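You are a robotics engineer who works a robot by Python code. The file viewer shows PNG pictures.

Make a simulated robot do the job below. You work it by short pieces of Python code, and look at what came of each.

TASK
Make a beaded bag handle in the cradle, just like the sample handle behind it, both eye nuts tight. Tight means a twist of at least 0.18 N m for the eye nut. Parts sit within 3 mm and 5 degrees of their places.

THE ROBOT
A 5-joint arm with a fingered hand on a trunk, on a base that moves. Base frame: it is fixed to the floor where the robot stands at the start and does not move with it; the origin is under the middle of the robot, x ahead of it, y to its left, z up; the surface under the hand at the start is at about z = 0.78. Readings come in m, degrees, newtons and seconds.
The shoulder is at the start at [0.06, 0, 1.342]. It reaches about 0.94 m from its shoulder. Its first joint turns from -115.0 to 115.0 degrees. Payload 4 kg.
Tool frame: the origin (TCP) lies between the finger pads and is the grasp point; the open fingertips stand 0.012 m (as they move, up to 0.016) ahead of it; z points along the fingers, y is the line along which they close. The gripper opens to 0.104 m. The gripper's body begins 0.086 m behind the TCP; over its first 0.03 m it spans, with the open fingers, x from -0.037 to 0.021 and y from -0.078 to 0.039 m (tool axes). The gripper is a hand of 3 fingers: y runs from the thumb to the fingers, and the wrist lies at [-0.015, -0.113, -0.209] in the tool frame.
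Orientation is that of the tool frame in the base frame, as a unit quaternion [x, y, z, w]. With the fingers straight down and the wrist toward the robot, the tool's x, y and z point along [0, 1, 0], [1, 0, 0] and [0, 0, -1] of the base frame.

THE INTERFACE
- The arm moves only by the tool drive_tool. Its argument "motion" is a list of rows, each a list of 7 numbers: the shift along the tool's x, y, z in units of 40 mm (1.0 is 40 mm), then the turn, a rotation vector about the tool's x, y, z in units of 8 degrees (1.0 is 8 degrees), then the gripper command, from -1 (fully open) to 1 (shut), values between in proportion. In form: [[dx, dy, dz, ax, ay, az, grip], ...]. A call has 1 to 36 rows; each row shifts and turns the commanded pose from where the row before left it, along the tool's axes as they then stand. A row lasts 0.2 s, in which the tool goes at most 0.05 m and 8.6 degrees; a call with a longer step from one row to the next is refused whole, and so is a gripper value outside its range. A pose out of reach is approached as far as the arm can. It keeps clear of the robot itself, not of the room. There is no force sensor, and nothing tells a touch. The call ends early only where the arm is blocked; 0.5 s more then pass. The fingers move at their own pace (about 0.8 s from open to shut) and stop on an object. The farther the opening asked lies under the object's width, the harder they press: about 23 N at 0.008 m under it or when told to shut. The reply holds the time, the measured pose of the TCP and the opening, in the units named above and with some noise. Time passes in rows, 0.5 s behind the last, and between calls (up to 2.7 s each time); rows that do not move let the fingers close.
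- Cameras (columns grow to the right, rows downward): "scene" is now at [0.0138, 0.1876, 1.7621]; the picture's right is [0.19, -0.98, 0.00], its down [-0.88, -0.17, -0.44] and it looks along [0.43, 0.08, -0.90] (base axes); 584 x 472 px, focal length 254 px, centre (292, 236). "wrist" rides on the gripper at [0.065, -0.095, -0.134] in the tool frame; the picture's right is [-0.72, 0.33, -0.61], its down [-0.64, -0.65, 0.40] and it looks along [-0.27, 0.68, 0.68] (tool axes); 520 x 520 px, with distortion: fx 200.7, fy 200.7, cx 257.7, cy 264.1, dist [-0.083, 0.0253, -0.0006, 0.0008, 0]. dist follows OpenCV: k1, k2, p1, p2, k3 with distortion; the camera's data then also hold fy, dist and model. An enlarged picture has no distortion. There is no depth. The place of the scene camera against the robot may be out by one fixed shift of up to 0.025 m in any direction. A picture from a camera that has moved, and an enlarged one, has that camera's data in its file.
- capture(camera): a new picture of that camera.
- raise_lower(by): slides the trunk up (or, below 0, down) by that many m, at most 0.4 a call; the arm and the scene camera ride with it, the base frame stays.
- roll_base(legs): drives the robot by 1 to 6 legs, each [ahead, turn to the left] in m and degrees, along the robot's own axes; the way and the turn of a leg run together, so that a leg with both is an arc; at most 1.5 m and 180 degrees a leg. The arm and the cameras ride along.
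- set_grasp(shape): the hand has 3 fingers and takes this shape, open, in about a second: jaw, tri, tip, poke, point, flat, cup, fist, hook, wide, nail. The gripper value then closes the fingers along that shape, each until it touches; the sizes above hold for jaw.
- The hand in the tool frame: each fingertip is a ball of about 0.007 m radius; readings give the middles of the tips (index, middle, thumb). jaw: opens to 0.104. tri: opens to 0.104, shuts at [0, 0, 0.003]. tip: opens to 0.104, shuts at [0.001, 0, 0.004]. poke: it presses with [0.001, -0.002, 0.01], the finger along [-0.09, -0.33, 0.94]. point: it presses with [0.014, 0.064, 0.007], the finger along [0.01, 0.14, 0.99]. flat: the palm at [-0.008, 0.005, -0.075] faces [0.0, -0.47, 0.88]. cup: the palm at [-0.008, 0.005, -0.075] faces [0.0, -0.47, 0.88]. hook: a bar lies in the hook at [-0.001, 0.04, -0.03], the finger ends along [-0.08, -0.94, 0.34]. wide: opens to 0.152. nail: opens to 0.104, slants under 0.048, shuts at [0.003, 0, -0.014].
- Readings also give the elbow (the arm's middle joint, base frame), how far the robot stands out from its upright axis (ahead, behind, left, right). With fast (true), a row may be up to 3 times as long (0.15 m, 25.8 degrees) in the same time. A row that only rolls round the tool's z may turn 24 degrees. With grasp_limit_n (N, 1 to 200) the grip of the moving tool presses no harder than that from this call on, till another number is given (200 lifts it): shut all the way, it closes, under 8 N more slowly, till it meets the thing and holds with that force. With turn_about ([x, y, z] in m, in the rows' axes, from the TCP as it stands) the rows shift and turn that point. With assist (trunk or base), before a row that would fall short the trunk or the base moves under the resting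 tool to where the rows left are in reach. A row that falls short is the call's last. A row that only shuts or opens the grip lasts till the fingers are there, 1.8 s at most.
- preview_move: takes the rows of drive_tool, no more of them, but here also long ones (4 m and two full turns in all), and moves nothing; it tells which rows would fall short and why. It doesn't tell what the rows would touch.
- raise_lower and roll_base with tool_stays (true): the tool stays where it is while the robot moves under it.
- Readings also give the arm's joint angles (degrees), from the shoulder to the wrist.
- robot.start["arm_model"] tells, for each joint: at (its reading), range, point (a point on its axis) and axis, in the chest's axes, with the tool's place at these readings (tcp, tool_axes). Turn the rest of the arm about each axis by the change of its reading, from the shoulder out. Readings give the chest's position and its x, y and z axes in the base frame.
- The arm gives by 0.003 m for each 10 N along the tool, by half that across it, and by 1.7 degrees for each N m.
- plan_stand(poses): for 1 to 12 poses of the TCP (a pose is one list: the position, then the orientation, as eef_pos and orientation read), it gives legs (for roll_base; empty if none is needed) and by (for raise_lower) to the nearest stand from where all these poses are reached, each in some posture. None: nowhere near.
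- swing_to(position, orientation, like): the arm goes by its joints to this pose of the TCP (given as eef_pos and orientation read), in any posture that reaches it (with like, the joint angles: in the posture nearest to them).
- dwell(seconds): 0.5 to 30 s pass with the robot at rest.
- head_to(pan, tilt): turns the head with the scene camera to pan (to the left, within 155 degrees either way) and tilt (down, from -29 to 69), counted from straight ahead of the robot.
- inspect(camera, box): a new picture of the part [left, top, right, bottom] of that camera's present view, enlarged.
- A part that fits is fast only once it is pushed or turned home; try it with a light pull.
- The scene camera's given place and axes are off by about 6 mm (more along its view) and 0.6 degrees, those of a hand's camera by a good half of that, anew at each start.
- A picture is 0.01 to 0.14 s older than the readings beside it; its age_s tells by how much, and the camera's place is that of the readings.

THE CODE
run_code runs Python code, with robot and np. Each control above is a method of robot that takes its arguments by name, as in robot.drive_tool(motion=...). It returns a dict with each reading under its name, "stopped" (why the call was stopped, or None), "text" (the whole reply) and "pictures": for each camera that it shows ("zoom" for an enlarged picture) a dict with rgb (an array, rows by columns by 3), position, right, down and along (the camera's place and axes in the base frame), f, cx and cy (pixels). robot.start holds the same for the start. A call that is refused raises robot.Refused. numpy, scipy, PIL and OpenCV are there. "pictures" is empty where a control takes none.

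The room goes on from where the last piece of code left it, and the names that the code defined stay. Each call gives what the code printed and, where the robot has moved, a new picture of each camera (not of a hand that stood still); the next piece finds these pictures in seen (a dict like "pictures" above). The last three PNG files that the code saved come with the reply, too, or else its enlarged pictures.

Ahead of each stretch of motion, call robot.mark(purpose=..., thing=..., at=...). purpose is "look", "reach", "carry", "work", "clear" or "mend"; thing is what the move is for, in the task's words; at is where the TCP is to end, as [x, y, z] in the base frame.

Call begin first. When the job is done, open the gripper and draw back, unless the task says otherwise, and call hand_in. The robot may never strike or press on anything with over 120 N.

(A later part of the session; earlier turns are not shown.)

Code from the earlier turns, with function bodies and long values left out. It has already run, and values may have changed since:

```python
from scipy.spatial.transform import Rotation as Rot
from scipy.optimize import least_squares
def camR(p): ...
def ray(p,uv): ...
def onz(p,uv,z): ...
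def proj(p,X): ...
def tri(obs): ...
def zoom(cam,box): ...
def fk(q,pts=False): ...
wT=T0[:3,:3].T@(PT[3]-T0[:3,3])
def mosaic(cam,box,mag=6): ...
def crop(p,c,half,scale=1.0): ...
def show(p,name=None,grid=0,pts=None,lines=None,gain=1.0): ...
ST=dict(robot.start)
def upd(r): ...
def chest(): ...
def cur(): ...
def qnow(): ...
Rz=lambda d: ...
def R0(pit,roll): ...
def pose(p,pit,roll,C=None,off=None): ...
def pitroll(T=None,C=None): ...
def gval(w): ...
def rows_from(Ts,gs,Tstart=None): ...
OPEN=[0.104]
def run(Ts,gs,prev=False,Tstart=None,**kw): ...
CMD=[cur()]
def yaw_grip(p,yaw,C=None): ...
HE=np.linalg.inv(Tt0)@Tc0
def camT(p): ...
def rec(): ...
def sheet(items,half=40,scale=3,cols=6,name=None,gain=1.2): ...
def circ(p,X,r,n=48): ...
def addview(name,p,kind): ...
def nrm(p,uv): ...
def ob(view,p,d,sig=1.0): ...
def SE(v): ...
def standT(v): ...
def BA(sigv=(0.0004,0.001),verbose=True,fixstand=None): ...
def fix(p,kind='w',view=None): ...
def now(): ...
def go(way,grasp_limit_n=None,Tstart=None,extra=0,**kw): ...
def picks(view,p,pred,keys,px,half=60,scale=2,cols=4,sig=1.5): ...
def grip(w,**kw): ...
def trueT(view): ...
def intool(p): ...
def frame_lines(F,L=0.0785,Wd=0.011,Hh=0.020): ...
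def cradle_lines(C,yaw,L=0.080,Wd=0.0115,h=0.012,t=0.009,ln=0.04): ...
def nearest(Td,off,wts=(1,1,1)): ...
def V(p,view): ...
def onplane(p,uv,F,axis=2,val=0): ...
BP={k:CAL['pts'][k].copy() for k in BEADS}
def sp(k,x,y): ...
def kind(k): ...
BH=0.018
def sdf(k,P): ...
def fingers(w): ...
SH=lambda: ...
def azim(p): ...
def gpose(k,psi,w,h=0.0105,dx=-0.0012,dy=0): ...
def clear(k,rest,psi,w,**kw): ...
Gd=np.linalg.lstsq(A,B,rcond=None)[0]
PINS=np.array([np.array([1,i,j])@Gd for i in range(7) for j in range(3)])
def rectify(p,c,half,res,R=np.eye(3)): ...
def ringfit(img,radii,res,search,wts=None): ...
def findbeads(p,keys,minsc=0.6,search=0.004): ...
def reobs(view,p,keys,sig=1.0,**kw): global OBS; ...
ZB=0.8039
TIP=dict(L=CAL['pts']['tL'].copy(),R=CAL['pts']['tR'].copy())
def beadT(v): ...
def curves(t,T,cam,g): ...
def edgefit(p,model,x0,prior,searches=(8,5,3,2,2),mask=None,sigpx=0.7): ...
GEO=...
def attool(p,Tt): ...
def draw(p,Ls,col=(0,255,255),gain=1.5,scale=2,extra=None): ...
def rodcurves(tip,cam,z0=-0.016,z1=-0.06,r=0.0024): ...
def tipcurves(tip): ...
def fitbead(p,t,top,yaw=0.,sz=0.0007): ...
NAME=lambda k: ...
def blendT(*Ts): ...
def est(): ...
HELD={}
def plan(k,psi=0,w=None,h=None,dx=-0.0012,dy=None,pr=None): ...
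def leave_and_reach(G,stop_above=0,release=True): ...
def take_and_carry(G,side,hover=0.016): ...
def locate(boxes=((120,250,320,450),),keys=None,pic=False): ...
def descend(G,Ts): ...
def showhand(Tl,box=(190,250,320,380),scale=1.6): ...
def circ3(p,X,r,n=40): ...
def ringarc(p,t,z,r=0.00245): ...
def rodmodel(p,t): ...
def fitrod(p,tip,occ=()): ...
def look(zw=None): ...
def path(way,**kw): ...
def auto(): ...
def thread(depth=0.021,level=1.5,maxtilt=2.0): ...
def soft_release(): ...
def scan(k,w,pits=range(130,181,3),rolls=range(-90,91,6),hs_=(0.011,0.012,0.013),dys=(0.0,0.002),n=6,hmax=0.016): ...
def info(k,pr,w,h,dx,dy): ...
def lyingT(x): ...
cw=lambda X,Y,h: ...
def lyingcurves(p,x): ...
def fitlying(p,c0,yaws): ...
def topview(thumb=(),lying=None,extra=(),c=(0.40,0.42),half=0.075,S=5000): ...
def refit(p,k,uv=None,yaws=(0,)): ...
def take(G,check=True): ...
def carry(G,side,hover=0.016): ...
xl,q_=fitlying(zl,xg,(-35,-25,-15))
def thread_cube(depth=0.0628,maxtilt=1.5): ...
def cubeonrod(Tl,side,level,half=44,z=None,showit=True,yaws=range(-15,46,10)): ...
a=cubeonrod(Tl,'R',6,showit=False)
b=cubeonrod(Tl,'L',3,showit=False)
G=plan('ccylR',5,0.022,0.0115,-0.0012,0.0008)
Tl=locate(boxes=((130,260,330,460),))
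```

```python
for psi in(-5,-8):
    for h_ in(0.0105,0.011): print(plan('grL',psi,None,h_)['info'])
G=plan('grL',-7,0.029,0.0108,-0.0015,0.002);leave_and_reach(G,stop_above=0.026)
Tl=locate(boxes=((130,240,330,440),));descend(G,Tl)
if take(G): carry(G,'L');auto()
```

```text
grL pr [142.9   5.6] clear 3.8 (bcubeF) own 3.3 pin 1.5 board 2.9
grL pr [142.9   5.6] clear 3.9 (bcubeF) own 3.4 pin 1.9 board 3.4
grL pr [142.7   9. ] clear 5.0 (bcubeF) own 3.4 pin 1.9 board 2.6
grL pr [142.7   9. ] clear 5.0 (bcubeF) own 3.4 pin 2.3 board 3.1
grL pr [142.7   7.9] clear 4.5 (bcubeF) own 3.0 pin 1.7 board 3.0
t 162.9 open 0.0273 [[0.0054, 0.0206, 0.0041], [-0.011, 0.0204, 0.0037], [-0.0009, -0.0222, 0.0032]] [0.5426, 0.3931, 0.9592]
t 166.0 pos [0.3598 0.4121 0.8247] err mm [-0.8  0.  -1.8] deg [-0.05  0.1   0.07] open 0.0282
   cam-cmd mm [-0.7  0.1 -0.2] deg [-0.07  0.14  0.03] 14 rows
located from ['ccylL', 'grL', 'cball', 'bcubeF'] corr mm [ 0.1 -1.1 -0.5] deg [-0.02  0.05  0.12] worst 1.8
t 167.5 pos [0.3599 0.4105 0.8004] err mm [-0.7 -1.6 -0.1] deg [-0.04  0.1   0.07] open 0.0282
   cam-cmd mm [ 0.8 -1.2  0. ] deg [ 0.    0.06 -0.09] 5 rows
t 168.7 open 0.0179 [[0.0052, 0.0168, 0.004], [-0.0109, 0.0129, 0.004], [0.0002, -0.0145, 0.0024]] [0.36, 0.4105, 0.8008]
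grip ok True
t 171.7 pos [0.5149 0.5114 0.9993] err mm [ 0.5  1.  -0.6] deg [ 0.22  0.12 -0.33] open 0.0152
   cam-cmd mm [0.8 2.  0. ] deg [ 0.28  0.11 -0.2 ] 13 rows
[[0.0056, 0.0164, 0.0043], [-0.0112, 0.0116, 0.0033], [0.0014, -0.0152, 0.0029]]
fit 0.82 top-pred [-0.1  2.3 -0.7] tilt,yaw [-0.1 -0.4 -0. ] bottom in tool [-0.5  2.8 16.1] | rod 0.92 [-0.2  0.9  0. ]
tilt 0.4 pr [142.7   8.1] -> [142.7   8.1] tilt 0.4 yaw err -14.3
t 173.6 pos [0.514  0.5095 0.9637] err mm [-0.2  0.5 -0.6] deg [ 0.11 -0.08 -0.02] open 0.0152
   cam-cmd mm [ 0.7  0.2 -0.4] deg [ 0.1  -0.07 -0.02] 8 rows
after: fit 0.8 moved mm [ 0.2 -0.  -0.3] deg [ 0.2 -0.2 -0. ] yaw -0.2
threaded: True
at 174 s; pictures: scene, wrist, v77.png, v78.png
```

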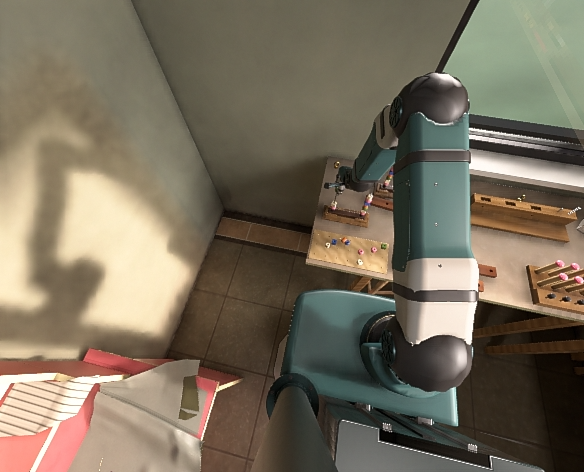

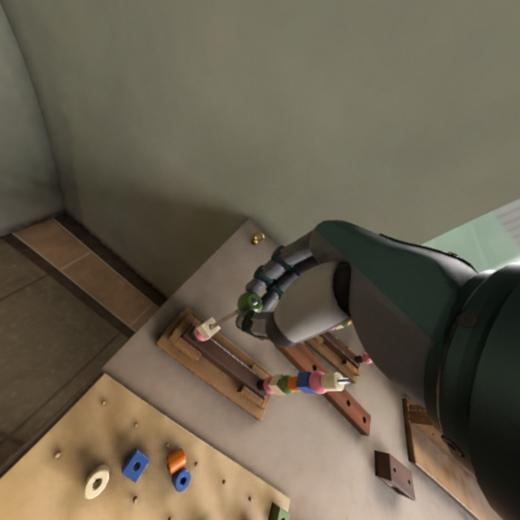

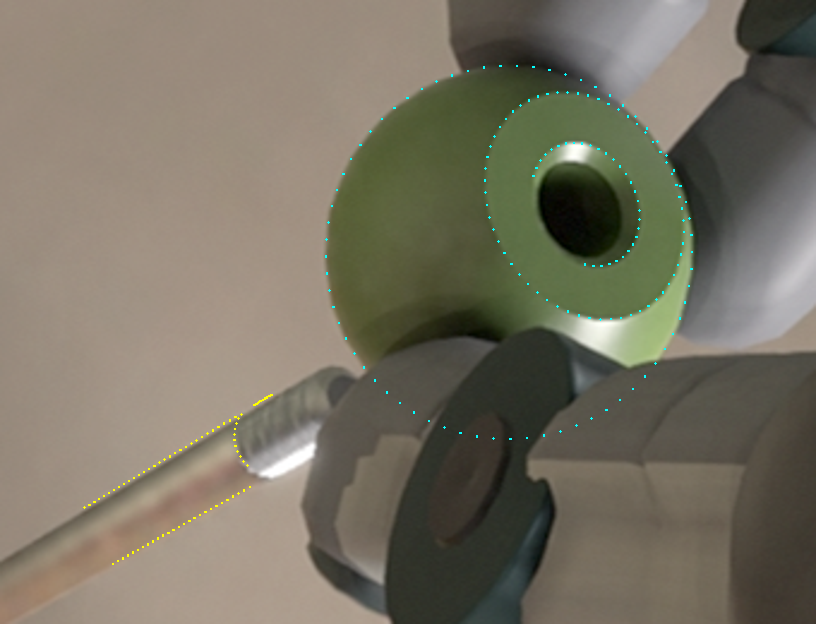

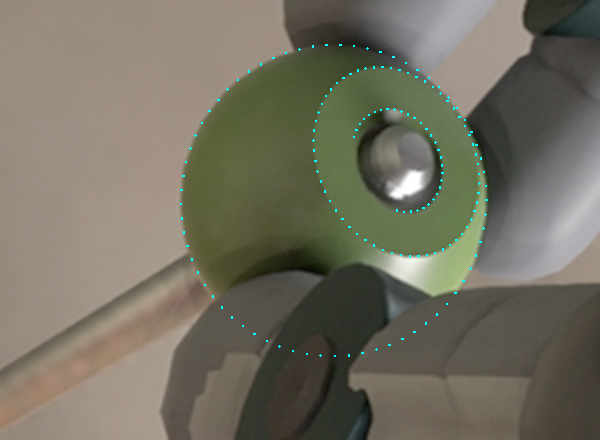

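```python
Ts=est();p0=Ts[:3,3];pr0=pitroll(Ts)
robot.mark(purpose='clear',thing='green ball bead',at=(p0+[0,0,0.03]).round(4).tolist());grip(0.032)
ax=np.array([np.cos(xl[2]),np.sin(xl[2]),0]);cl=np.r_[xl[:2],ZB-BH+0.0085]
IX=np.array([0.001,0.037,0.004]);P=pose(cl+ax*0.020+[0,0,0.04],143,0,off=IX)[0][:3,3]
robot.mark(purpose='mend',thing='fallen orange tube bead',at=P.round(4).tolist())
d=(P-p0)*[1,1,0];d/=np.linalg.norm(d)
go([(p0[0],p0[1],0.992,*pr0,0.032),(*(p0+d*0.06)[:2],0.992,*pr0,0.04),(*(P+[0,0,0.05]),143,0,0.09),(*P,143,0,0.104)],v=0.038,acc=0.013,vend=0.007,blend=0.016,Tstart=Ts)
r=upd(robot.set_grasp(shape='tip'));print(r['text']);OPEN[0]=0.104;rec()
Tl=locate(boxes=((130,240,330,440),));showhand(Tl,(190,200,350,380))
```

```text
t 174.8 open 0.0322 [[0.0062, 0.0226, 0.0039], [-0.0108, 0.0232, 0.0035], [0.0002, -0.0239, 0.002]] [0.514, 0.5095, 0.9637]
t 177.7 pos [0.3985 0.3919 0.838 ] err mm [-0.4 -0.9 -0.4] deg [-0.07 -0.09 -0.1 ] open 0.0979
   cam-cmd mm [-0.3 -2.1  0.3] deg [ 0.03 -0.23 -0.03] 12 rows
t: 178.6
eef_pos: [0.3984, 0.3919, 0.8382]
orientation: [0.58, 0.815, 0.0, 0.001]
opening: 0.0908
shape: tip
fingertips: [[0.001, 0.0575, 0.0014], [-0.0098, -0.004, -0.0438], [0.0006, -0.0598, 0.0007]]
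joint angles: [-4.5, 73.6, 0.0, 119.3, 0.0, -50.0, -0.1]
elbow: [0.3348, 0.3551, 1.4011]
trunk travel left (down, up): [-0.855, 0.135]
robot x, y, heading: [-0.0449, 0.2273, 14.7]
stands out: [0.531, 0.286, 0.326, 0.326]
chest position: [-0.0405, 0.2288, 1.3416]
chest axes: [[0.9675, 0.2527, 0.0], [-0.2527, 0.9675, -0.0001], [0.0, 0.0001, 1.0]]
head pan, tilt: [11.1, 64.2]
located from ['ccylL', 'bcyl', 'cball', 'crack', 'gcube', 'bcubeF'] corr mm [-0.1 -1.1  0.1] deg [-0.29  0.05 -0.14] worst 9.8
at 179 s; pictures: scene, wrist, v79.png
```

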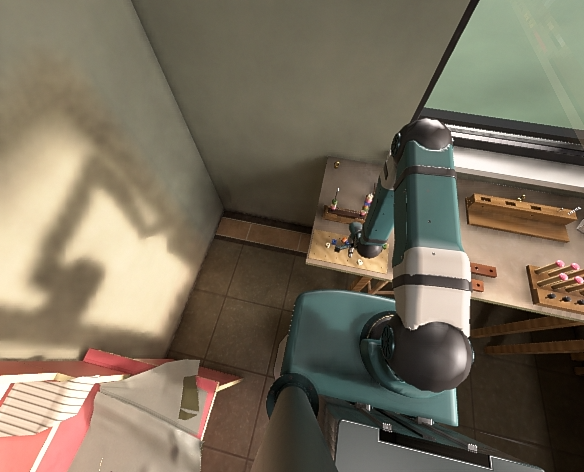

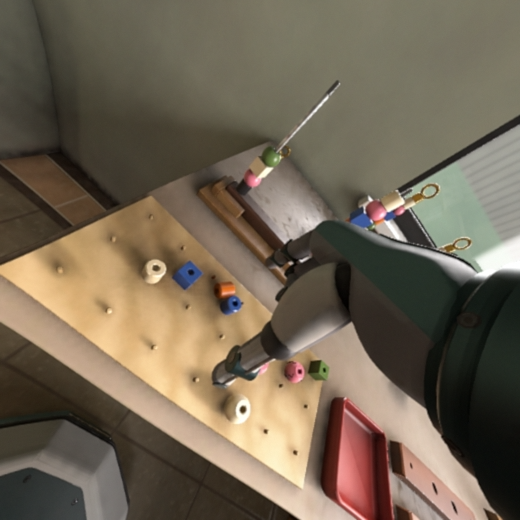

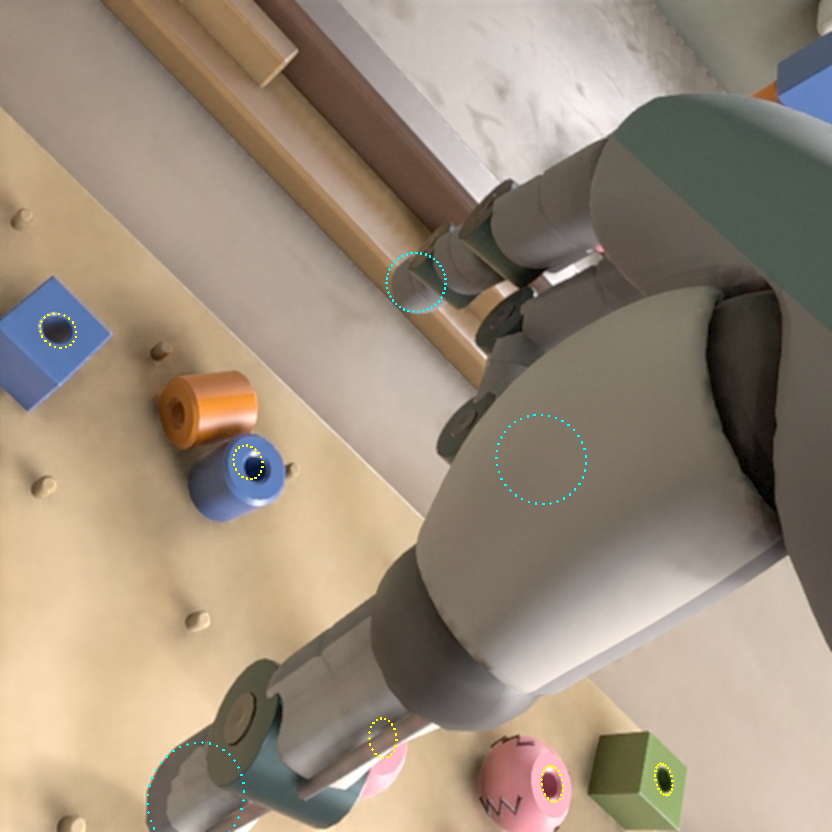

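```python
Tl=locate(boxes=((130,240,330,440),),keys=['ccylL','cball','crack','gcube','bcubeF','pinkM'])
zl=attool(zoom('wrist',(175,250,265,340)),Tl);refit(zl,'bcyl');refit(zl,'bcubeF',None,(12,))
xl,q_=fitlying(zl,xl,(-24,));print(xl[:2],np.degrees(xl[2]),q_)
ax=np.array([np.cos(xl[2]),np.sin(xl[2]),0]);cl=np.r_[xl[:2],ZB-BH+0.0085]
PULL=0.019;pa=cl+ax*0.0205;pb=cl+ax*(0.0155-PULL);xn=xl.copy();xn[:2]-=ax[:2]*PULL
g=np.array([np.cos(np.radians(53)),np.sin(np.radians(53)),0]);cn=cl-ax*PULL
A_=topview([pa,pb],xn,[cn+g*0.02,cn-g*0.02]);show(np.hstack([A_,draw(crop(zl,(260,260),250),lyingcurves(zl,xl),scale=1.5)]))
```

```text
located from ['ccylL', 'cball', 'crack', 'gcube', 'bcubeF'] corr mm [-0.2 -1.3  0.4] deg [-0.16 -0.04 -0.08] worst 1.2
bcyl fit 0.3 moved [ 0.2 -0.7] yaw 0.0
bcubeF fit 0.79 moved [-0.   0.3] yaw 11.9
[0.4143 0.4142] -24.48123023745868 0.828125
at 179 s; pictures: v80.png
```

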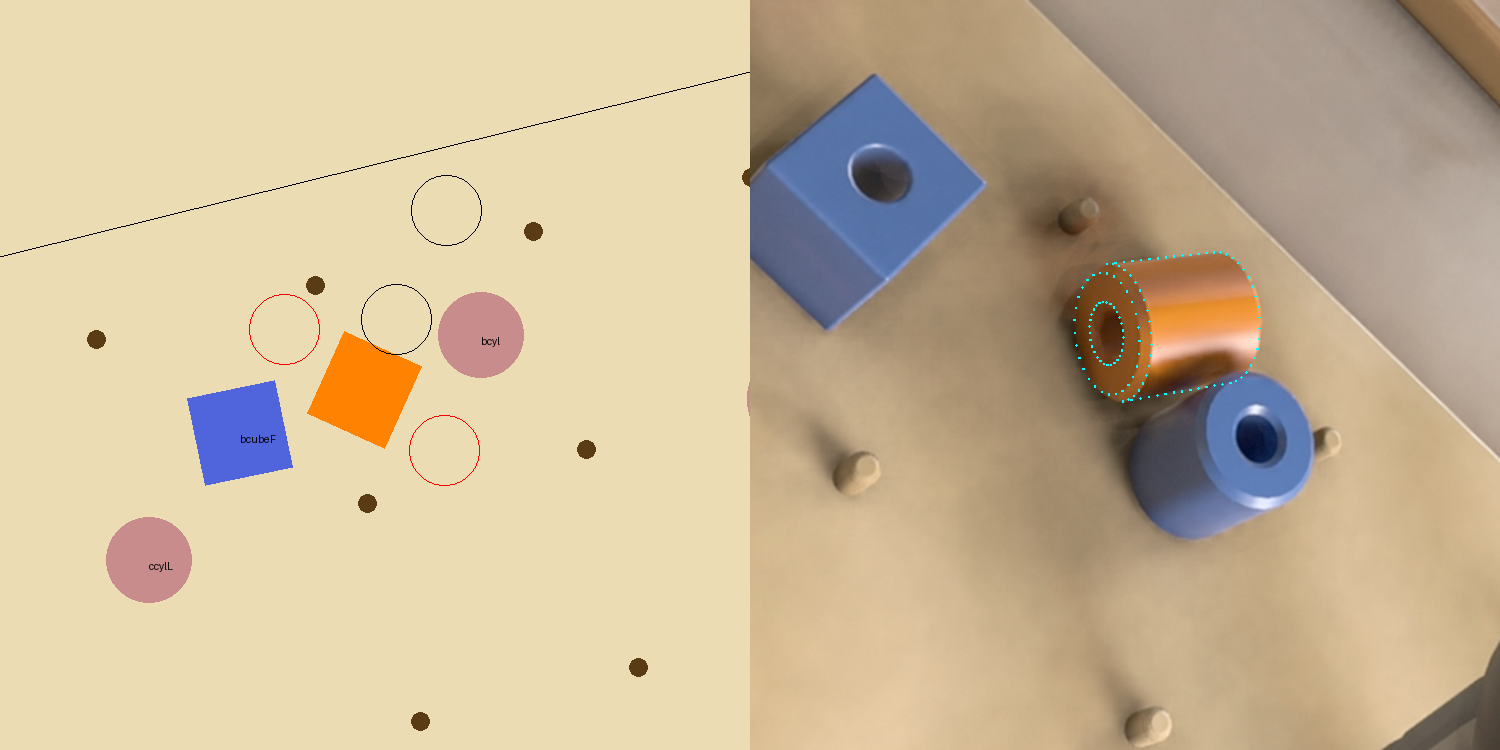

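```python
refit(zl,'bcyl',(348,301.3))
pa[2]=pb[2]=ZB-BH+0.0098;pb=pa+0.0245*np.array([np.cos(np.radians(158.5)),np.sin(np.radians(158.5)),0]);print('finger to blue tube',min(np.linalg.norm((pa+(pb-pa)*s-BP['bcyl'])[:2]) for s in np.linspace(0,1,20))-0.0155)
IX=np.array([0.001,0.037,0.0037])
robot.mark(purpose='mend',thing='draw the fallen orange tube bead clear',at=pose(pb,143,0,off=IX)[0][:3,3].round(4).tolist())
go([(*(pa+[0,0,0.024]),143,0,0.06),(*(pa+[0,0,0.020]),143,0,0.06)],off=IX,v=0.008,acc=0.004,blend=0,Tstart=Tl,extra=1);print(ST['fingertips'])
go([(*pa,143,0,0.06),(*pb,143,0,0.06),(*(pb+ax*0.003+[0,0,0.002]),143,0,0.06)],off=IX,v=0.006,acc=0.004,blend=0.003,Tstart=CMD[0].copy())
cn=cl-ax*PULL;prg=yaw_grip(cn,51);print(prg);Ts=CMD[0].copy();p0=Ts[:3,3];OC=np.array([0.0005,0,0.0037]);P=pose(cn+[0,0,0.03],*prg,off=OC)[0][:3,3]
go([(*(p0+[0,0,0.028]),143,0,0.058),(*P,*prg,0.025)],v=0.018,acc=0.008,blend=0.008,Tstart=Ts,extra=1);print(ST['fingertips'])
Tl=locate(boxes=((130,240,330,440),),keys=['ccylL','cball','crack','gcube','bcubeF','pinkM'])
zl=attool(zoom('wrist',(185,255,285,355)),Tl);show(crop(zl,(260,260),260,1.8),grid=50,gain=1.2)
```

```text
bcyl fit 0.92 moved [ 1.1 -1.5] yaw 0.0
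finger to blue tube 0.0010211872459687174
t 180.4 pos [0.3973 0.3917 0.8189] err mm [-1.1 -0.9 -0.5] deg [-0.07 -0.09 -0.01] open 0.0575
   cam-cmd mm [ 0.7 -1.6 -0.9] deg [ 0.09 -0.16 -0.05] 6 rows
[[-0.0006, 0.0345, 0.0038], [-0.0089, -0.0046, -0.048], [0.0008, -0.0364, 0.0031]]
t 182.7 pos [0.3774 0.3999 0.7993] err mm [-1.3  0.7 -2.1] deg [ 0.19 -0.13 -0.04] open 0.0592
   cam-cmd mm [-0.9  0.8 -0.6] deg [ 0.18 -0.15  0.05] 10 rows
[138.3869 -31.9794]
t 185.2 pos [0.3971 0.4236 0.8267] err mm [ 0.7  1.  -1.3] deg [ 0.14  0.14 -0.14] open 0.025
   cam-cmd mm [ 0.2  2.5 -0.8] deg [0.21 0.15 0.06] 10 rows
[[0.0004, 0.0175, 0.0027], [-0.0091, -0.0035, -0.0484], [-0.0001, -0.017, 0.002]]
located from ['ccylL', 'bcubeF', 'pinkM'] corr mm [-0.6 -1.4 -0.7] deg [ 0.01  0.04 -0.06] worst 1.4
at 185 s; pictures: scene, wrist, v81.png
```

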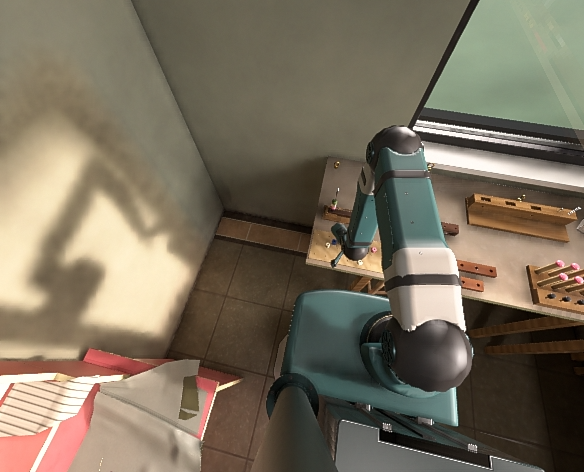

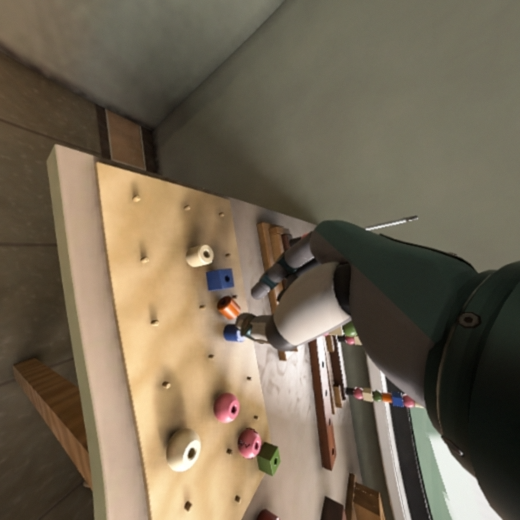

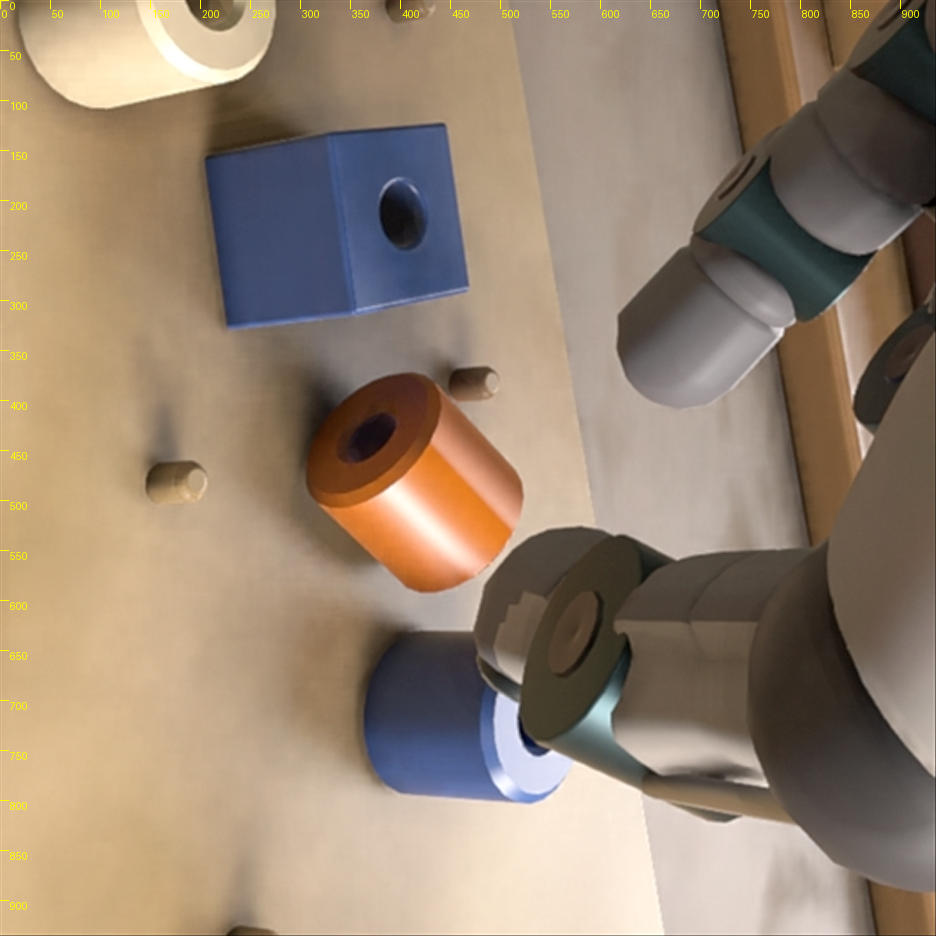

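```python
xl,q_=fitlying(zl,onz(zl,(415/1.8,482/1.8),ZB-0.0095),(-25,-35,-45,-55));print(xl[:2],np.degrees(xl[2]),q_)
cl=np.r_[xl[:2],ZB-BH+0.0085];yw=np.degrees(xl[2])+90
def tipfingers(w):
    return np.array([[0.0005,sg*(w/2+0.0055+0.4*h),0.003-h] for sg in(1,-1) for h in(0,0.004,0.008,0.012,0.016)])
OC=np.array([0.0005,0,0.003])
for y_ in(yw,yw-8):
    prg=yaw_grip(cl,y_);T=pose(cl+[0,0,0.0012],*prg,off=OC)[0];P=tipfingers(0.025)@T[:3,:3].T+T[:3,3]
    b=T[:3,:3].T@np.array([-np.cos(xl[2]),-np.sin(xl[2]),0])
    prv=least_squares(lambda v:(pose(TIP['L'],v[0],v[1],off=OC)[0][:3,:3]@b)-[0,0,1],[100,60]).x;Tv,qv,ok=pose(TIP['L']+[0,0,0.02],*prv,off=OC)
    print(round(y_),prg.round(1),{o:round((sdf(o,P).min()-0.007)*1e3,1) for o in('bcubeF','bcyl')},'pin',((np.linalg.norm(P[:,None]-np.c_[PINS,np.full(21,ZB-BH+0.0035)][None],axis=2).min()-0.0085)*1e3).round(1),'b',b,'upright at',prv.round(1),qv.round(0),ok,'cam',(Tv@HE)[:3,3])
show(np.hstack([topview(P[[0,5]],xl,P[[4,9]]),draw(crop(zl,(250,270),150),lyingcurves(zl,xl),scale=2.5)]))
```

```text
[0.4003 0.421 ] -34.60106792210924 0.8984375
55 [136.4 -37.7] {'bcubeF': np.float64(3.4), 'bcyl': np.float64(6.0)} pin 1.9 b [ 0.9066  0.0017 -0.422 ] upright at [109.6  74.3] [ -9.  70. 115. -75.  74.] True cam [0.3886 0.4656 1.1052]
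47 [139.5 -28.1] {'bcubeF': np.float64(6.8), 'bcyl': np.float64(8.4)} pin 0.0 b [ 0.9429 -0.1382 -0.3032] upright at [109.   85.6] [-10.  72. 114. -77.  86.] True cam [0.3931 0.4532 1.1046]
at 185 s; pictures: v82.png
```

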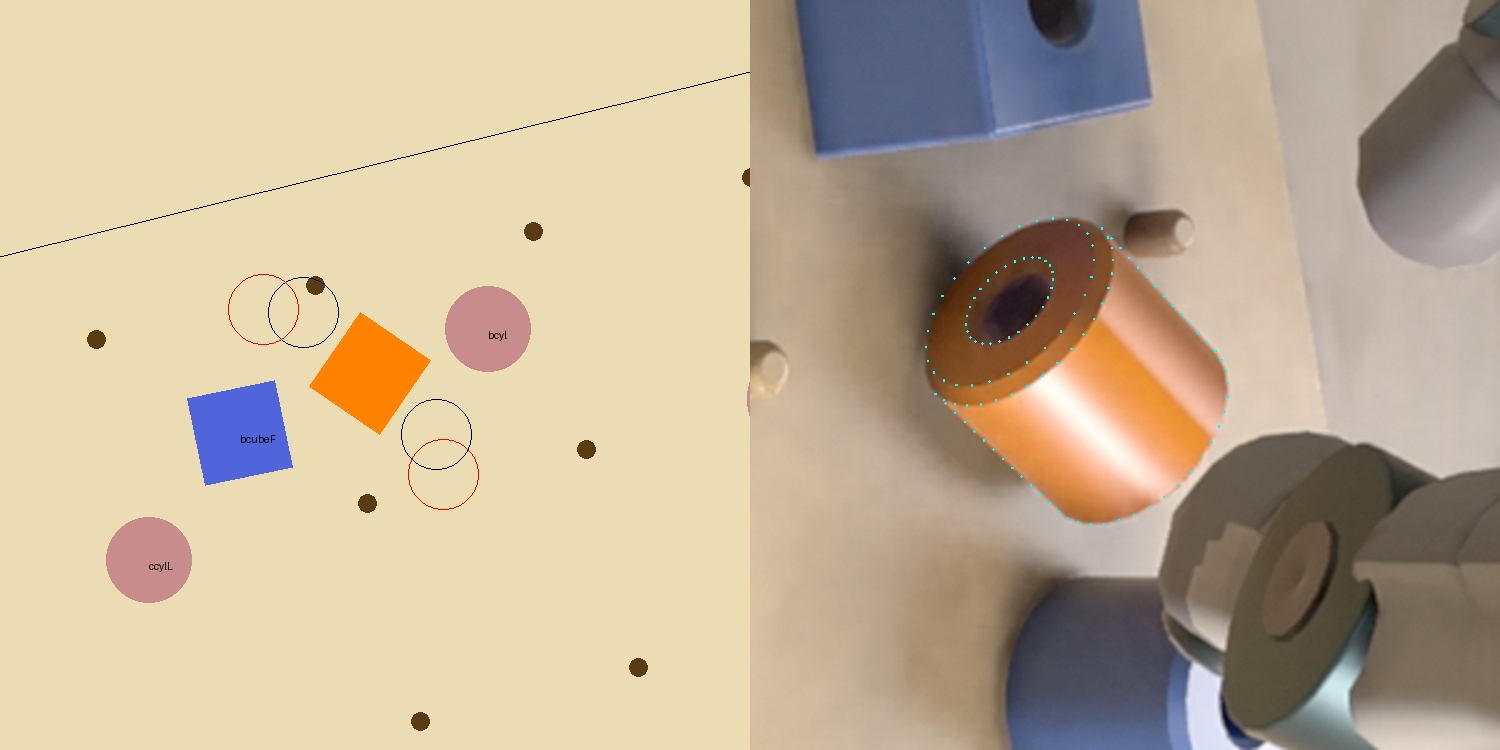

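```python
pb_=np.array([1,2,1])@Gd;o_,d_=ray(zl,(196/1.8,483/1.8));t_=((pb_-o_[:2])@d_[:2])/(d_[:2]@d_[:2]);print('pin height',(o_+d_*t_)[2]-(ZB-BH))
prg=yaw_grip(cl,55.5);T=pose(cl+[0,0,0.0013],*prg,off=OC)[0];G=dict(T=T,pr=prg,w=0.025,k='or2',t='cyl')
robot.mark(purpose='mend',thing='pick up the fallen orange tube bead',at=T[:3,3].round(4).tolist())
descend(G,Tl);r=grip(0.0,grasp_limit_n=8);Ts=CMD[0].copy();BT0=np.linalg.inv(Ts)@lyingT(np.r_[xl[:2],xl[2]+np.pi])
if r['opening']>0.009:
    r=go([(*(Ts[:3,3]+[0,0,0.03]),*prg,0)],v=0.012,acc=0.006,Tstart=Ts);print(r['fingertips'])
zw=zoom('wrist',[215,260,301,346]);q=intool(zw);show(draw(q,curves('cyl',BT0,q['position'],GEO['cyl']),scale=1.8,gain=1.3))
```

```text
pin height 0.003874590947910317
t 186.7 pos [0.3986 0.422  0.7988] err mm [-1.   0.6  0.2] deg [-0.03 -0.3   0.35] open 0.0256
   cam-cmd mm [0.  2.  1.3] deg [ 0.08 -0.26  0.35] 6 rows
t 187.4 open 0.0189 [[-0.0004, 0.0187, 0.0038], [-0.0097, -0.0031, -0.0467], [-0.0007, -0.0136, 0.0033]] [0.3984, 0.4222, 0.7988]
t 189.1 pos [0.3994 0.4233 0.8289] err mm [-0.2  1.9  0.3] deg [-0.05 -0.04  0.21] open 0.0145
   cam-cmd mm [0.9 2.4 1.1] deg [ 0.02 -0.06  0.4 ] 5 rows
[[0.0001, 0.0181, 0.0042], [-0.0088, -0.0041, -0.0539], [-0.0001, -0.0102, 0.0027]]
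at 189 s; pictures: scene, wrist, v83.png
```

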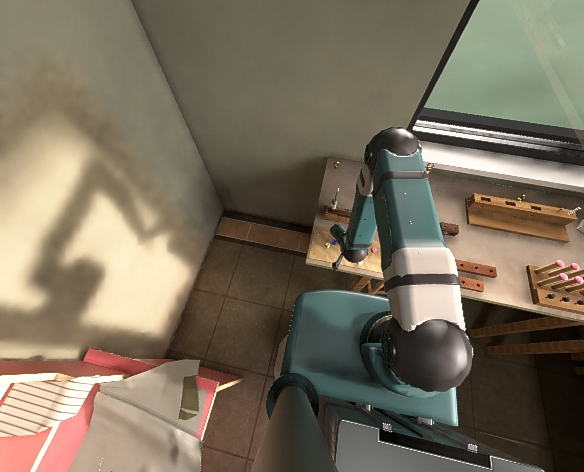

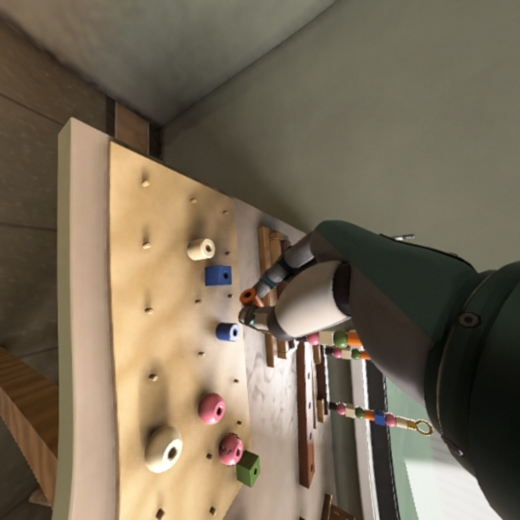

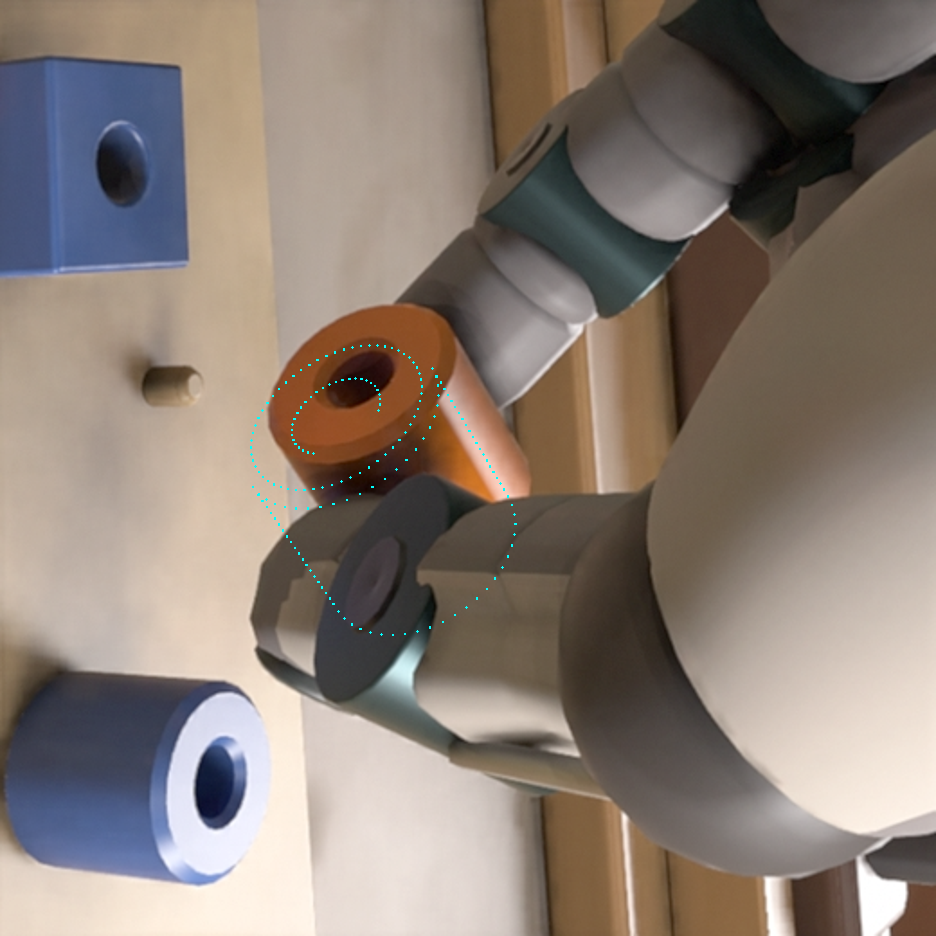

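```python
def fit_in_tool(zw,BT,t='cyl',shifts=((0,0,0),),sz=0.002):
    q=intool(zw);best=None
    def mk(x):
        T=BT.copy();T[:3,3]+=x[:3];T[:3,:3]=T[:3,:3]@Rot.from_rotvec([x[3],x[4],0]).as_matrix();return T
    model=lambda x:curves(t,mk(x),q['position'],GEO[t])
    for s in shifts:
        x0=np.r_[s,0,0];x,q_=edgefit(q,model,x0,lambda x:np.r_[(x[:3]-x0[:3])/sz,x[3:]/0.3],searches=(9,6,3,2,2))
        if best is None or q_>best[1]: best=(x,q_)
    x,q_=best;print('fit',round(q_,2),'shift',(x[:3]*1e3).round(1),'deg',np.degrees(x[3:]).round(1));return mk(x),model(x)
BT1,Ls=fit_in_tool(zw,BT0,shifts=[(0,0.004,0),(0,0.005,0),(0,0.004,-0.001),(0.001,0.004,0)]);im1=draw(crop(intool(zw),(220,240),130),Ls,scale=2.5,gain=1.3)
BOT=(BT1@[0,0,-BH,1])[:3];b=BT1[:3,2];tp=TIP['L']
prv=least_squares(lambda v:(pose(tp,v[0],v[1],off=BOT)[0][:3,:3]@b)-[0,0,1],[109,74]).x;print(BOT,prv)
Ts=est();b0=(Ts@np.r_[BOT,1])[:3];dr=(tp-b0)*[1,1,0];dr/=np.linalg.norm(dr);pr0=pitroll(Ts)
way=[(*(b0+[0,0,0.05]),*(0.9*pr0+0.1*prv),0),(*(b0+dr*0.02+[0,0,0.15]),*(0.4*pr0+0.6*prv),0),(*(tp-dr*0.05+[0,0,0.026]),*prv,0),(*(tp+[0,0,0.02]),*prv,0)]
Tq,gq,Y=path(way,off=BOT,v=0.03,w=7.5,acc=0.01,vend=0.006,blend=0.02,start=np.r_[b0,pr0,0])
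for T in Tq[::2]: print(T[:3,3],'wrist',(T@np.r_[wT,1])[:3],'cam',(T@HE)[:3,3],'knuckles',(T@[-0.01,0.04,-0.06,1])[:3])
show(im1)
```

```text
fit 0.8 shift [-0.5  5.4  1.3] deg [0.9 0.4]
[-0.0076  0.0056  0.0094] [110.494   74.5465]
[0.4002 0.4229 0.8355] wrist [0.2737 0.3702 1.0308] cam [0.2512 0.4104 0.9287] knuckles [0.4101 0.4639 0.8948]
[0.4008 0.4239 0.8762] wrist [0.2703 0.3644 1.0668] cam [0.2522 0.4194 0.9709] knuckles [0.4165 0.4557 0.9397]
[0.4051 0.4279 0.9057] wrist [0.2674 0.3574 1.0873] cam [0.2592 0.4323 1.0044] knuckles [0.4271 0.4434 0.9734]
[0.4099 0.4317 0.9326] wrist [0.2635 0.3503 1.1025] cam [0.268  0.4408 1.0367] knuckles [0.4349 0.429  1.0009]
[0.4147 0.4349 0.9596] wrist [0.2585 0.3435 1.1151] cam [0.2772 0.4441 1.0695] knuckles [0.4395 0.4137 1.0247]
[0.4211 0.4389 0.9839] wrist [0.2548 0.3387 1.1225] cam [0.2877 0.4431 1.099 ] knuckles [0.4432 0.4007 1.0417]
[0.4378 0.4514 0.9921] wrist [0.2626 0.3422 1.1117] cam [0.3077 0.4447 1.1108] knuckles [0.456  0.3986 1.0389]
[0.4547 0.4637 0.9994] wrist [0.2714 0.3474 1.0983] cam [0.3271 0.4424 1.119 ] knuckles [0.4681 0.3999 1.032 ]
[0.4726 0.4768 1.0053] wrist [0.2831 0.3555 1.0846] cam [0.3466 0.4394 1.1228] knuckles [0.4817 0.4067 1.0229]
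[0.4989 0.4988 1.0019] wrist [0.3111 0.3738 1.0795] cam [0.3737 0.4578 1.119 ] knuckles [0.5089 0.4285 1.0182]
[0.5094 0.5077 1.0002] wrist [0.3225 0.3814 1.0778] cam [0.3846 0.4658 1.1173] knuckles [0.5199 0.4375 1.0165]
at 189 s; pictures: v84.png
```

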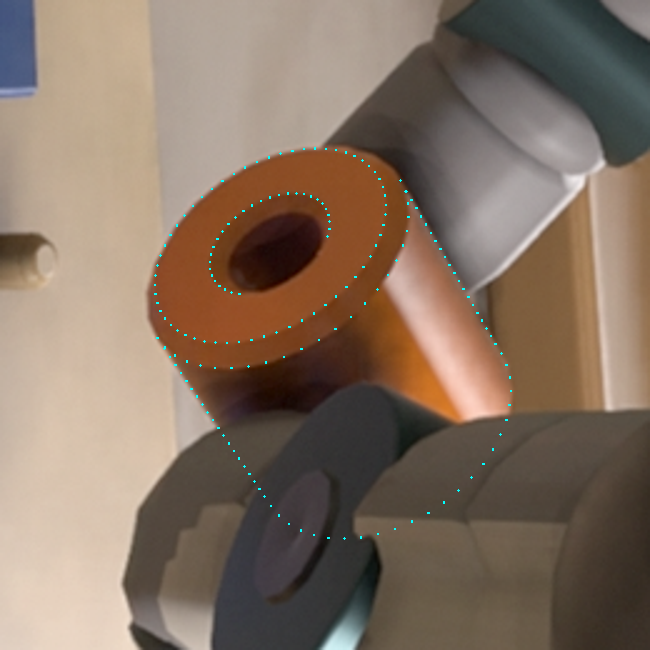

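```python
Tf=pose(tp-[0,0,0.021],*prv,off=BOT)[0];print('right tip in tool at the lowest pose',(np.linalg.inv(Tf)@np.r_[TIP['R'],1])[:3])
robot.mark(purpose='carry',thing='orange tube bead onto the left rod',at=Tf[:3,3].round(4).tolist())
r=go(way,off=BOT,v=0.03,w=7.5,acc=0.01,vend=0.006,blend=0.02,Tstart=Ts);print(r['fingertips'])
zw=zoom('wrist',[210,262,296,348]);Tt=est();BT2,Ls=fit_in_tool(zw,BT1,sz=0.0012);p=attool(zw,Tt);B=Tt@BT2
tp2,q2,Lr=fitrod(p,tp,[((Tt@np.r_[np.array(ST['fingertips'][2])+[0,-0.001,0],1])[:3],0.0092),((B@[0,0,-BH/2,1])[:3],0.0135)]);print('rod',q2,(tp2-tp)*1e3,'tilt',np.degrees(np.arccos(B[2,2])))
show(draw(p,curves('cyl',B,p['position'],GEO['cyl']),extra=Lr,scale=1.7,gain=1.3))
s=fix(robot.capture(camera='scene')['pictures']['scene'],'s');u=proj(s,tp+[0,0,0.0]);zs=fix(zoom('scene',[u[0]-48,u[1]-39,u[0]+49,u[1]+39]),'s')
c=crop(zs,proj(zs,tp+[0,0,0.01]),70);show(draw(c,curves('cyl',B,c['position'],GEO['cyl']),extra=rodmodel(c,tp2),scale=5.5,gain=1.3))
```

```text
right tip in tool at the lowest pose [-0.0288  0.0854 -0.0856]
t 192.1 pos [0.413  0.4327 0.9516] err mm [-96.4 -75.  -48.6] deg [-55.66 -10.25  27.25] open 0.0145
   cam-cmd mm [-95.6 -75.6 -47.4] deg [-55.67 -10.3   27.34] 21 rows
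[[0.0001, 0.0181, 0.0042], [-0.0088, -0.0041, -0.0539], [-0.0001, -0.0102, 0.0027]]
fit 0.77 shift [ 0.1 -0.2 -0.3] deg [-0.  -0.3]
rod 0.09288815990595051 [-0.1 -0.6  0. ] tilt 28.491073012098784
at 192 s; pictures: scene, wrist, v85.png, v86.png
```

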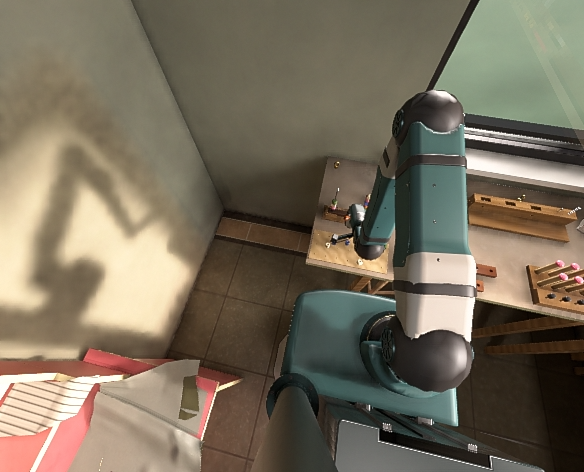

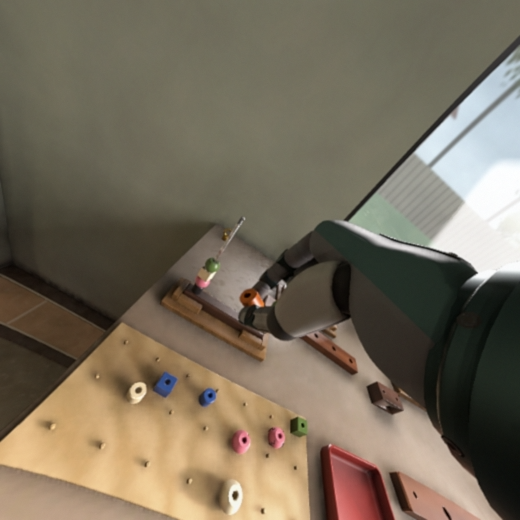

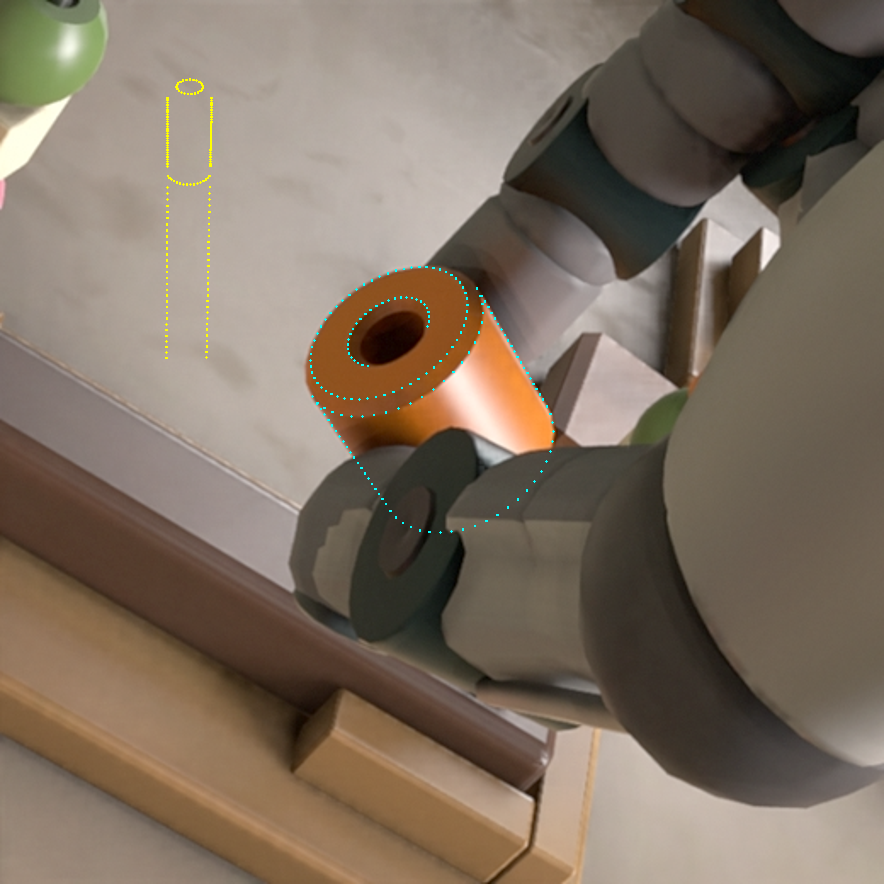

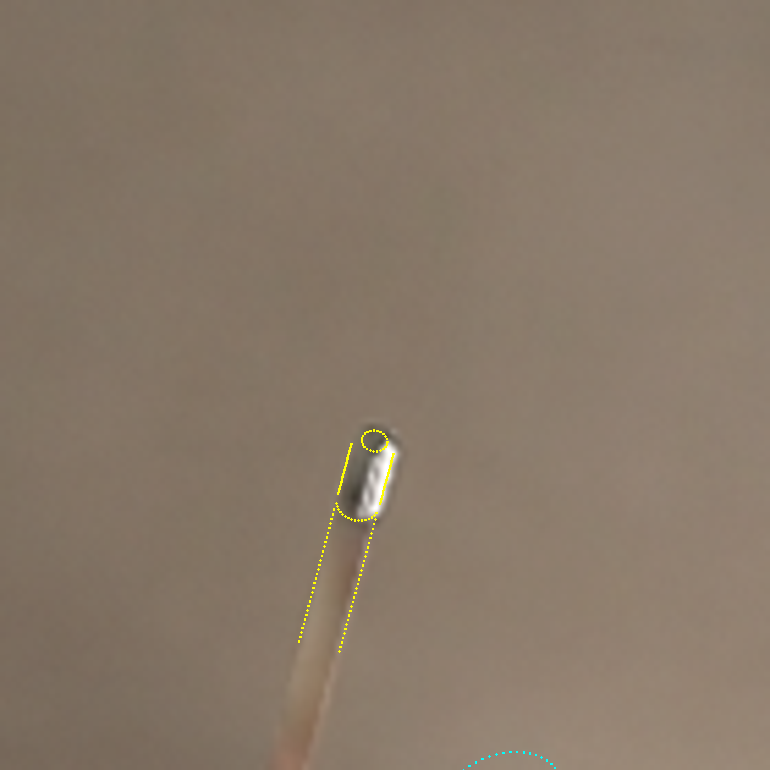

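```python
print(r['text'][:900]);Tn=now();print(pitroll(Tn),Tn[:3,3])
b0=(Tn@np.r_[BOT,1])[:3];pr0=pitroll(Tn)
way=[(*(b0+dr*0.03+[0,0,0.04]),*(0.35*pr0+0.65*prv),0),(*(tp-dr*0.04+[0,0,0.026]),*prv,0),(*(tp+[0,0,0.02]),*prv,0)]
Tq,gq,Y=path(way,off=BOT,v=0.03,w=6.5,acc=0.01,vend=0.006,blend=0.02,start=np.r_[b0,pr0,0]);run(Tq,gq,prev=True,Tstart=Tn)
print([pose(y[:3],y[3],y[4],off=BOT)[1].round(0).tolist() for y in Y])
```

```text
t: 192.1
eef_pos: [0.413, 0.4327, 0.9516]
orientation: [0.607, 0.775, 0.175, 0.023]
opening: 0.0145
shape: tip
fingertips: [[0.0001, 0.0181, 0.0042], [-0.0088, -0.0041, -0.0539], [-0.0001, -0.0102, 0.0027]]
joint angles: [-8.1, 62.8, 0.0, 132.4, 0.0, -70.5, 12.4]
elbow: [0.3117, 0.3672, 1.4608]
out of reach, approached as far as the arm can: row 9 (row 9: the arm can't take that pose from this posture; short by 0.007 m and 4.0 degrees)
joints allow a turn about the tool's z of: [0.0, 0.0]
trunk travel left (down, up): [-0.855, 0.135]
robot x, y, heading: [-0.0449, 0.2273, 14.7]
stands out: [0.525, 0.286, 0.326, 0.326]
chest position: [-0.0404, 0.2288, 1.3416]
chest axes: [[0.9675, 0.2527, -0.0001], [-0.2527, 0.9675, -0.0001], [0.0, 0.0001, 1.0]]
head pan, tilt: [11.1, 64.2]
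[124.6757  12.2942] [0.4138 0.4321 0.9529]
15 rows; every row is in reach
fingertips at the last pose, as now bent (base frame): [[0.526, 0.504, 0.997], [0.482, 0.463, 1.014], [0.501, 0.516, 0.998]]
[[-8.0, 63.0, 133.0, -71.0, 14.0], [-8.0, 63.0, 133.0, -72.0, 17.0], [-7.0, 63.0, 133.0, -73.0, 22.0], [-7.0, 63.0, 133.0, -75.0, 29.0], [-7.0, 63.0, 133.0, -76.0, 35.0], [-7.0, 63.0, 133.0, -78.0, 41.0], [-7.0, 64.0, 132.0, -80.0, 48.0], [-7.0, 64.0, 132.0, -81.0, 54.0], [-7.0, 65.0, 129.0, -81.0, 60.0], [-8.0, 66.0, 127.0, -81.0, 67.0], [-8.0, 67.0, 125.0, -81.0, 72.0], [-9.0, 67.0, 122.0, -79.0, 74.0], [-9.0, 68.0, 119.0, -77.0, 75.0], [-10.0, 68.0, 118.0, -75.0, 75.0], [-10.0, 68.0, 117.0, -75.0, 75.0]]
at 192 s; pictures: scene, wrist
```

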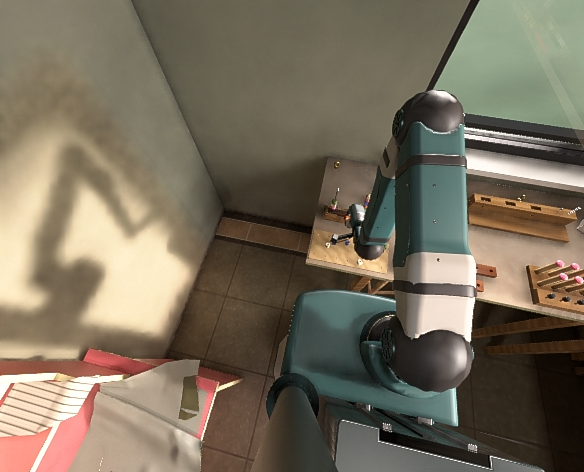

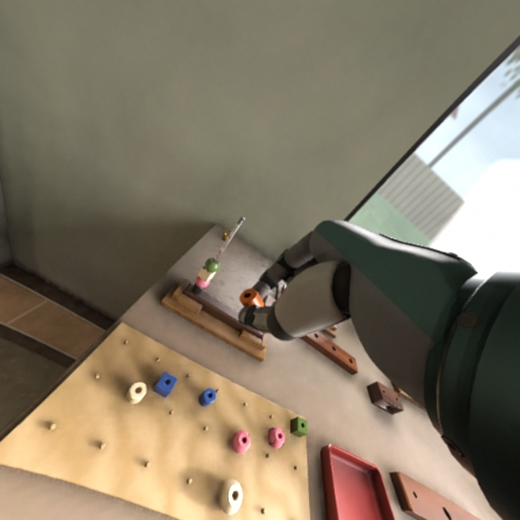

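```python
_run=run
def run(Ts,gs,prev=False,Tstart=None,**kw):
    if not prev:
        tx=robot.preview_move(motion=rows_from(Ts,gs,Tstart)[:36])['text']
        assert tx.startswith('every row is in reach'),tx
    r=_run(Ts,gs,prev,Tstart,**kw)
    if r is not None and 'out of reach' in r['text']: CMD[0]=now();rec();raise RuntimeError(r['text'])
    return r
r=go(way,off=BOT,v=0.03,w=6.5,acc=0.01,vend=0.006,blend=0.02,Tstart=Tn);print(r['fingertips'])
zw=zoom('wrist',[210,262,296,348]);Tt=est();BT2,Ls=fit_in_tool(zw,BT1,sz=0.0012);p=attool(zw,Tt);B=Tt@BT2
tp2,q2,Lr=fitrod(p,tp,[((Tt@np.r_[np.array(ST['fingertips'][2])+[0,-0.001,0],1])[:3],0.0092),((B@[0,0,-BH/2,1])[:3],0.0135)]);print('rod',q2,(tp2-tp)*1e3,'tilt',np.degrees(np.arccos(B[2,2])))
show(draw(p,curves('cyl',B,p['position'],GEO['cyl']),extra=Lr,scale=1.7,gain=1.3))
s=fix(robot.capture(camera='scene')['pictures']['scene'],'s');u=proj(s,tp+[0,0,0.0]);zs=fix(zoom('scene',[u[0]-48,u[1]-39,u[0]+49,u[1]+39]),'s')
c=crop(zs,proj(zs,tp+[0,0,0.01]),70);show(draw(c,curves('cyl',B,c['position'],GEO['cyl']),extra=rodmodel(c,tp2),scale=5.5,gain=1.3))
```

```text
t 195.5 pos [0.5088 0.5086 0.9995] err mm [-0.6  0.9 -0.7] deg [0.16 0.45 0.06] open 0.0159
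   cam-cmd mm [-1.1 -0.1 -1.6] deg [0.11 0.29 0.02] 15 rows
[[0.0001, 0.0181, 0.0042], [-0.0088, -0.0041, -0.0539], [-0.0014, -0.0101, 0.003]]
fit 0.83 shift [-0.7 -0.1 -0.1] deg [ 2.4 -0.1]
rod 0.37955891378649287 [-1.2  0.8  0. ] tilt 2.283923076785036
at 195 s; pictures: scene, wrist, v87.png, v88.png
```

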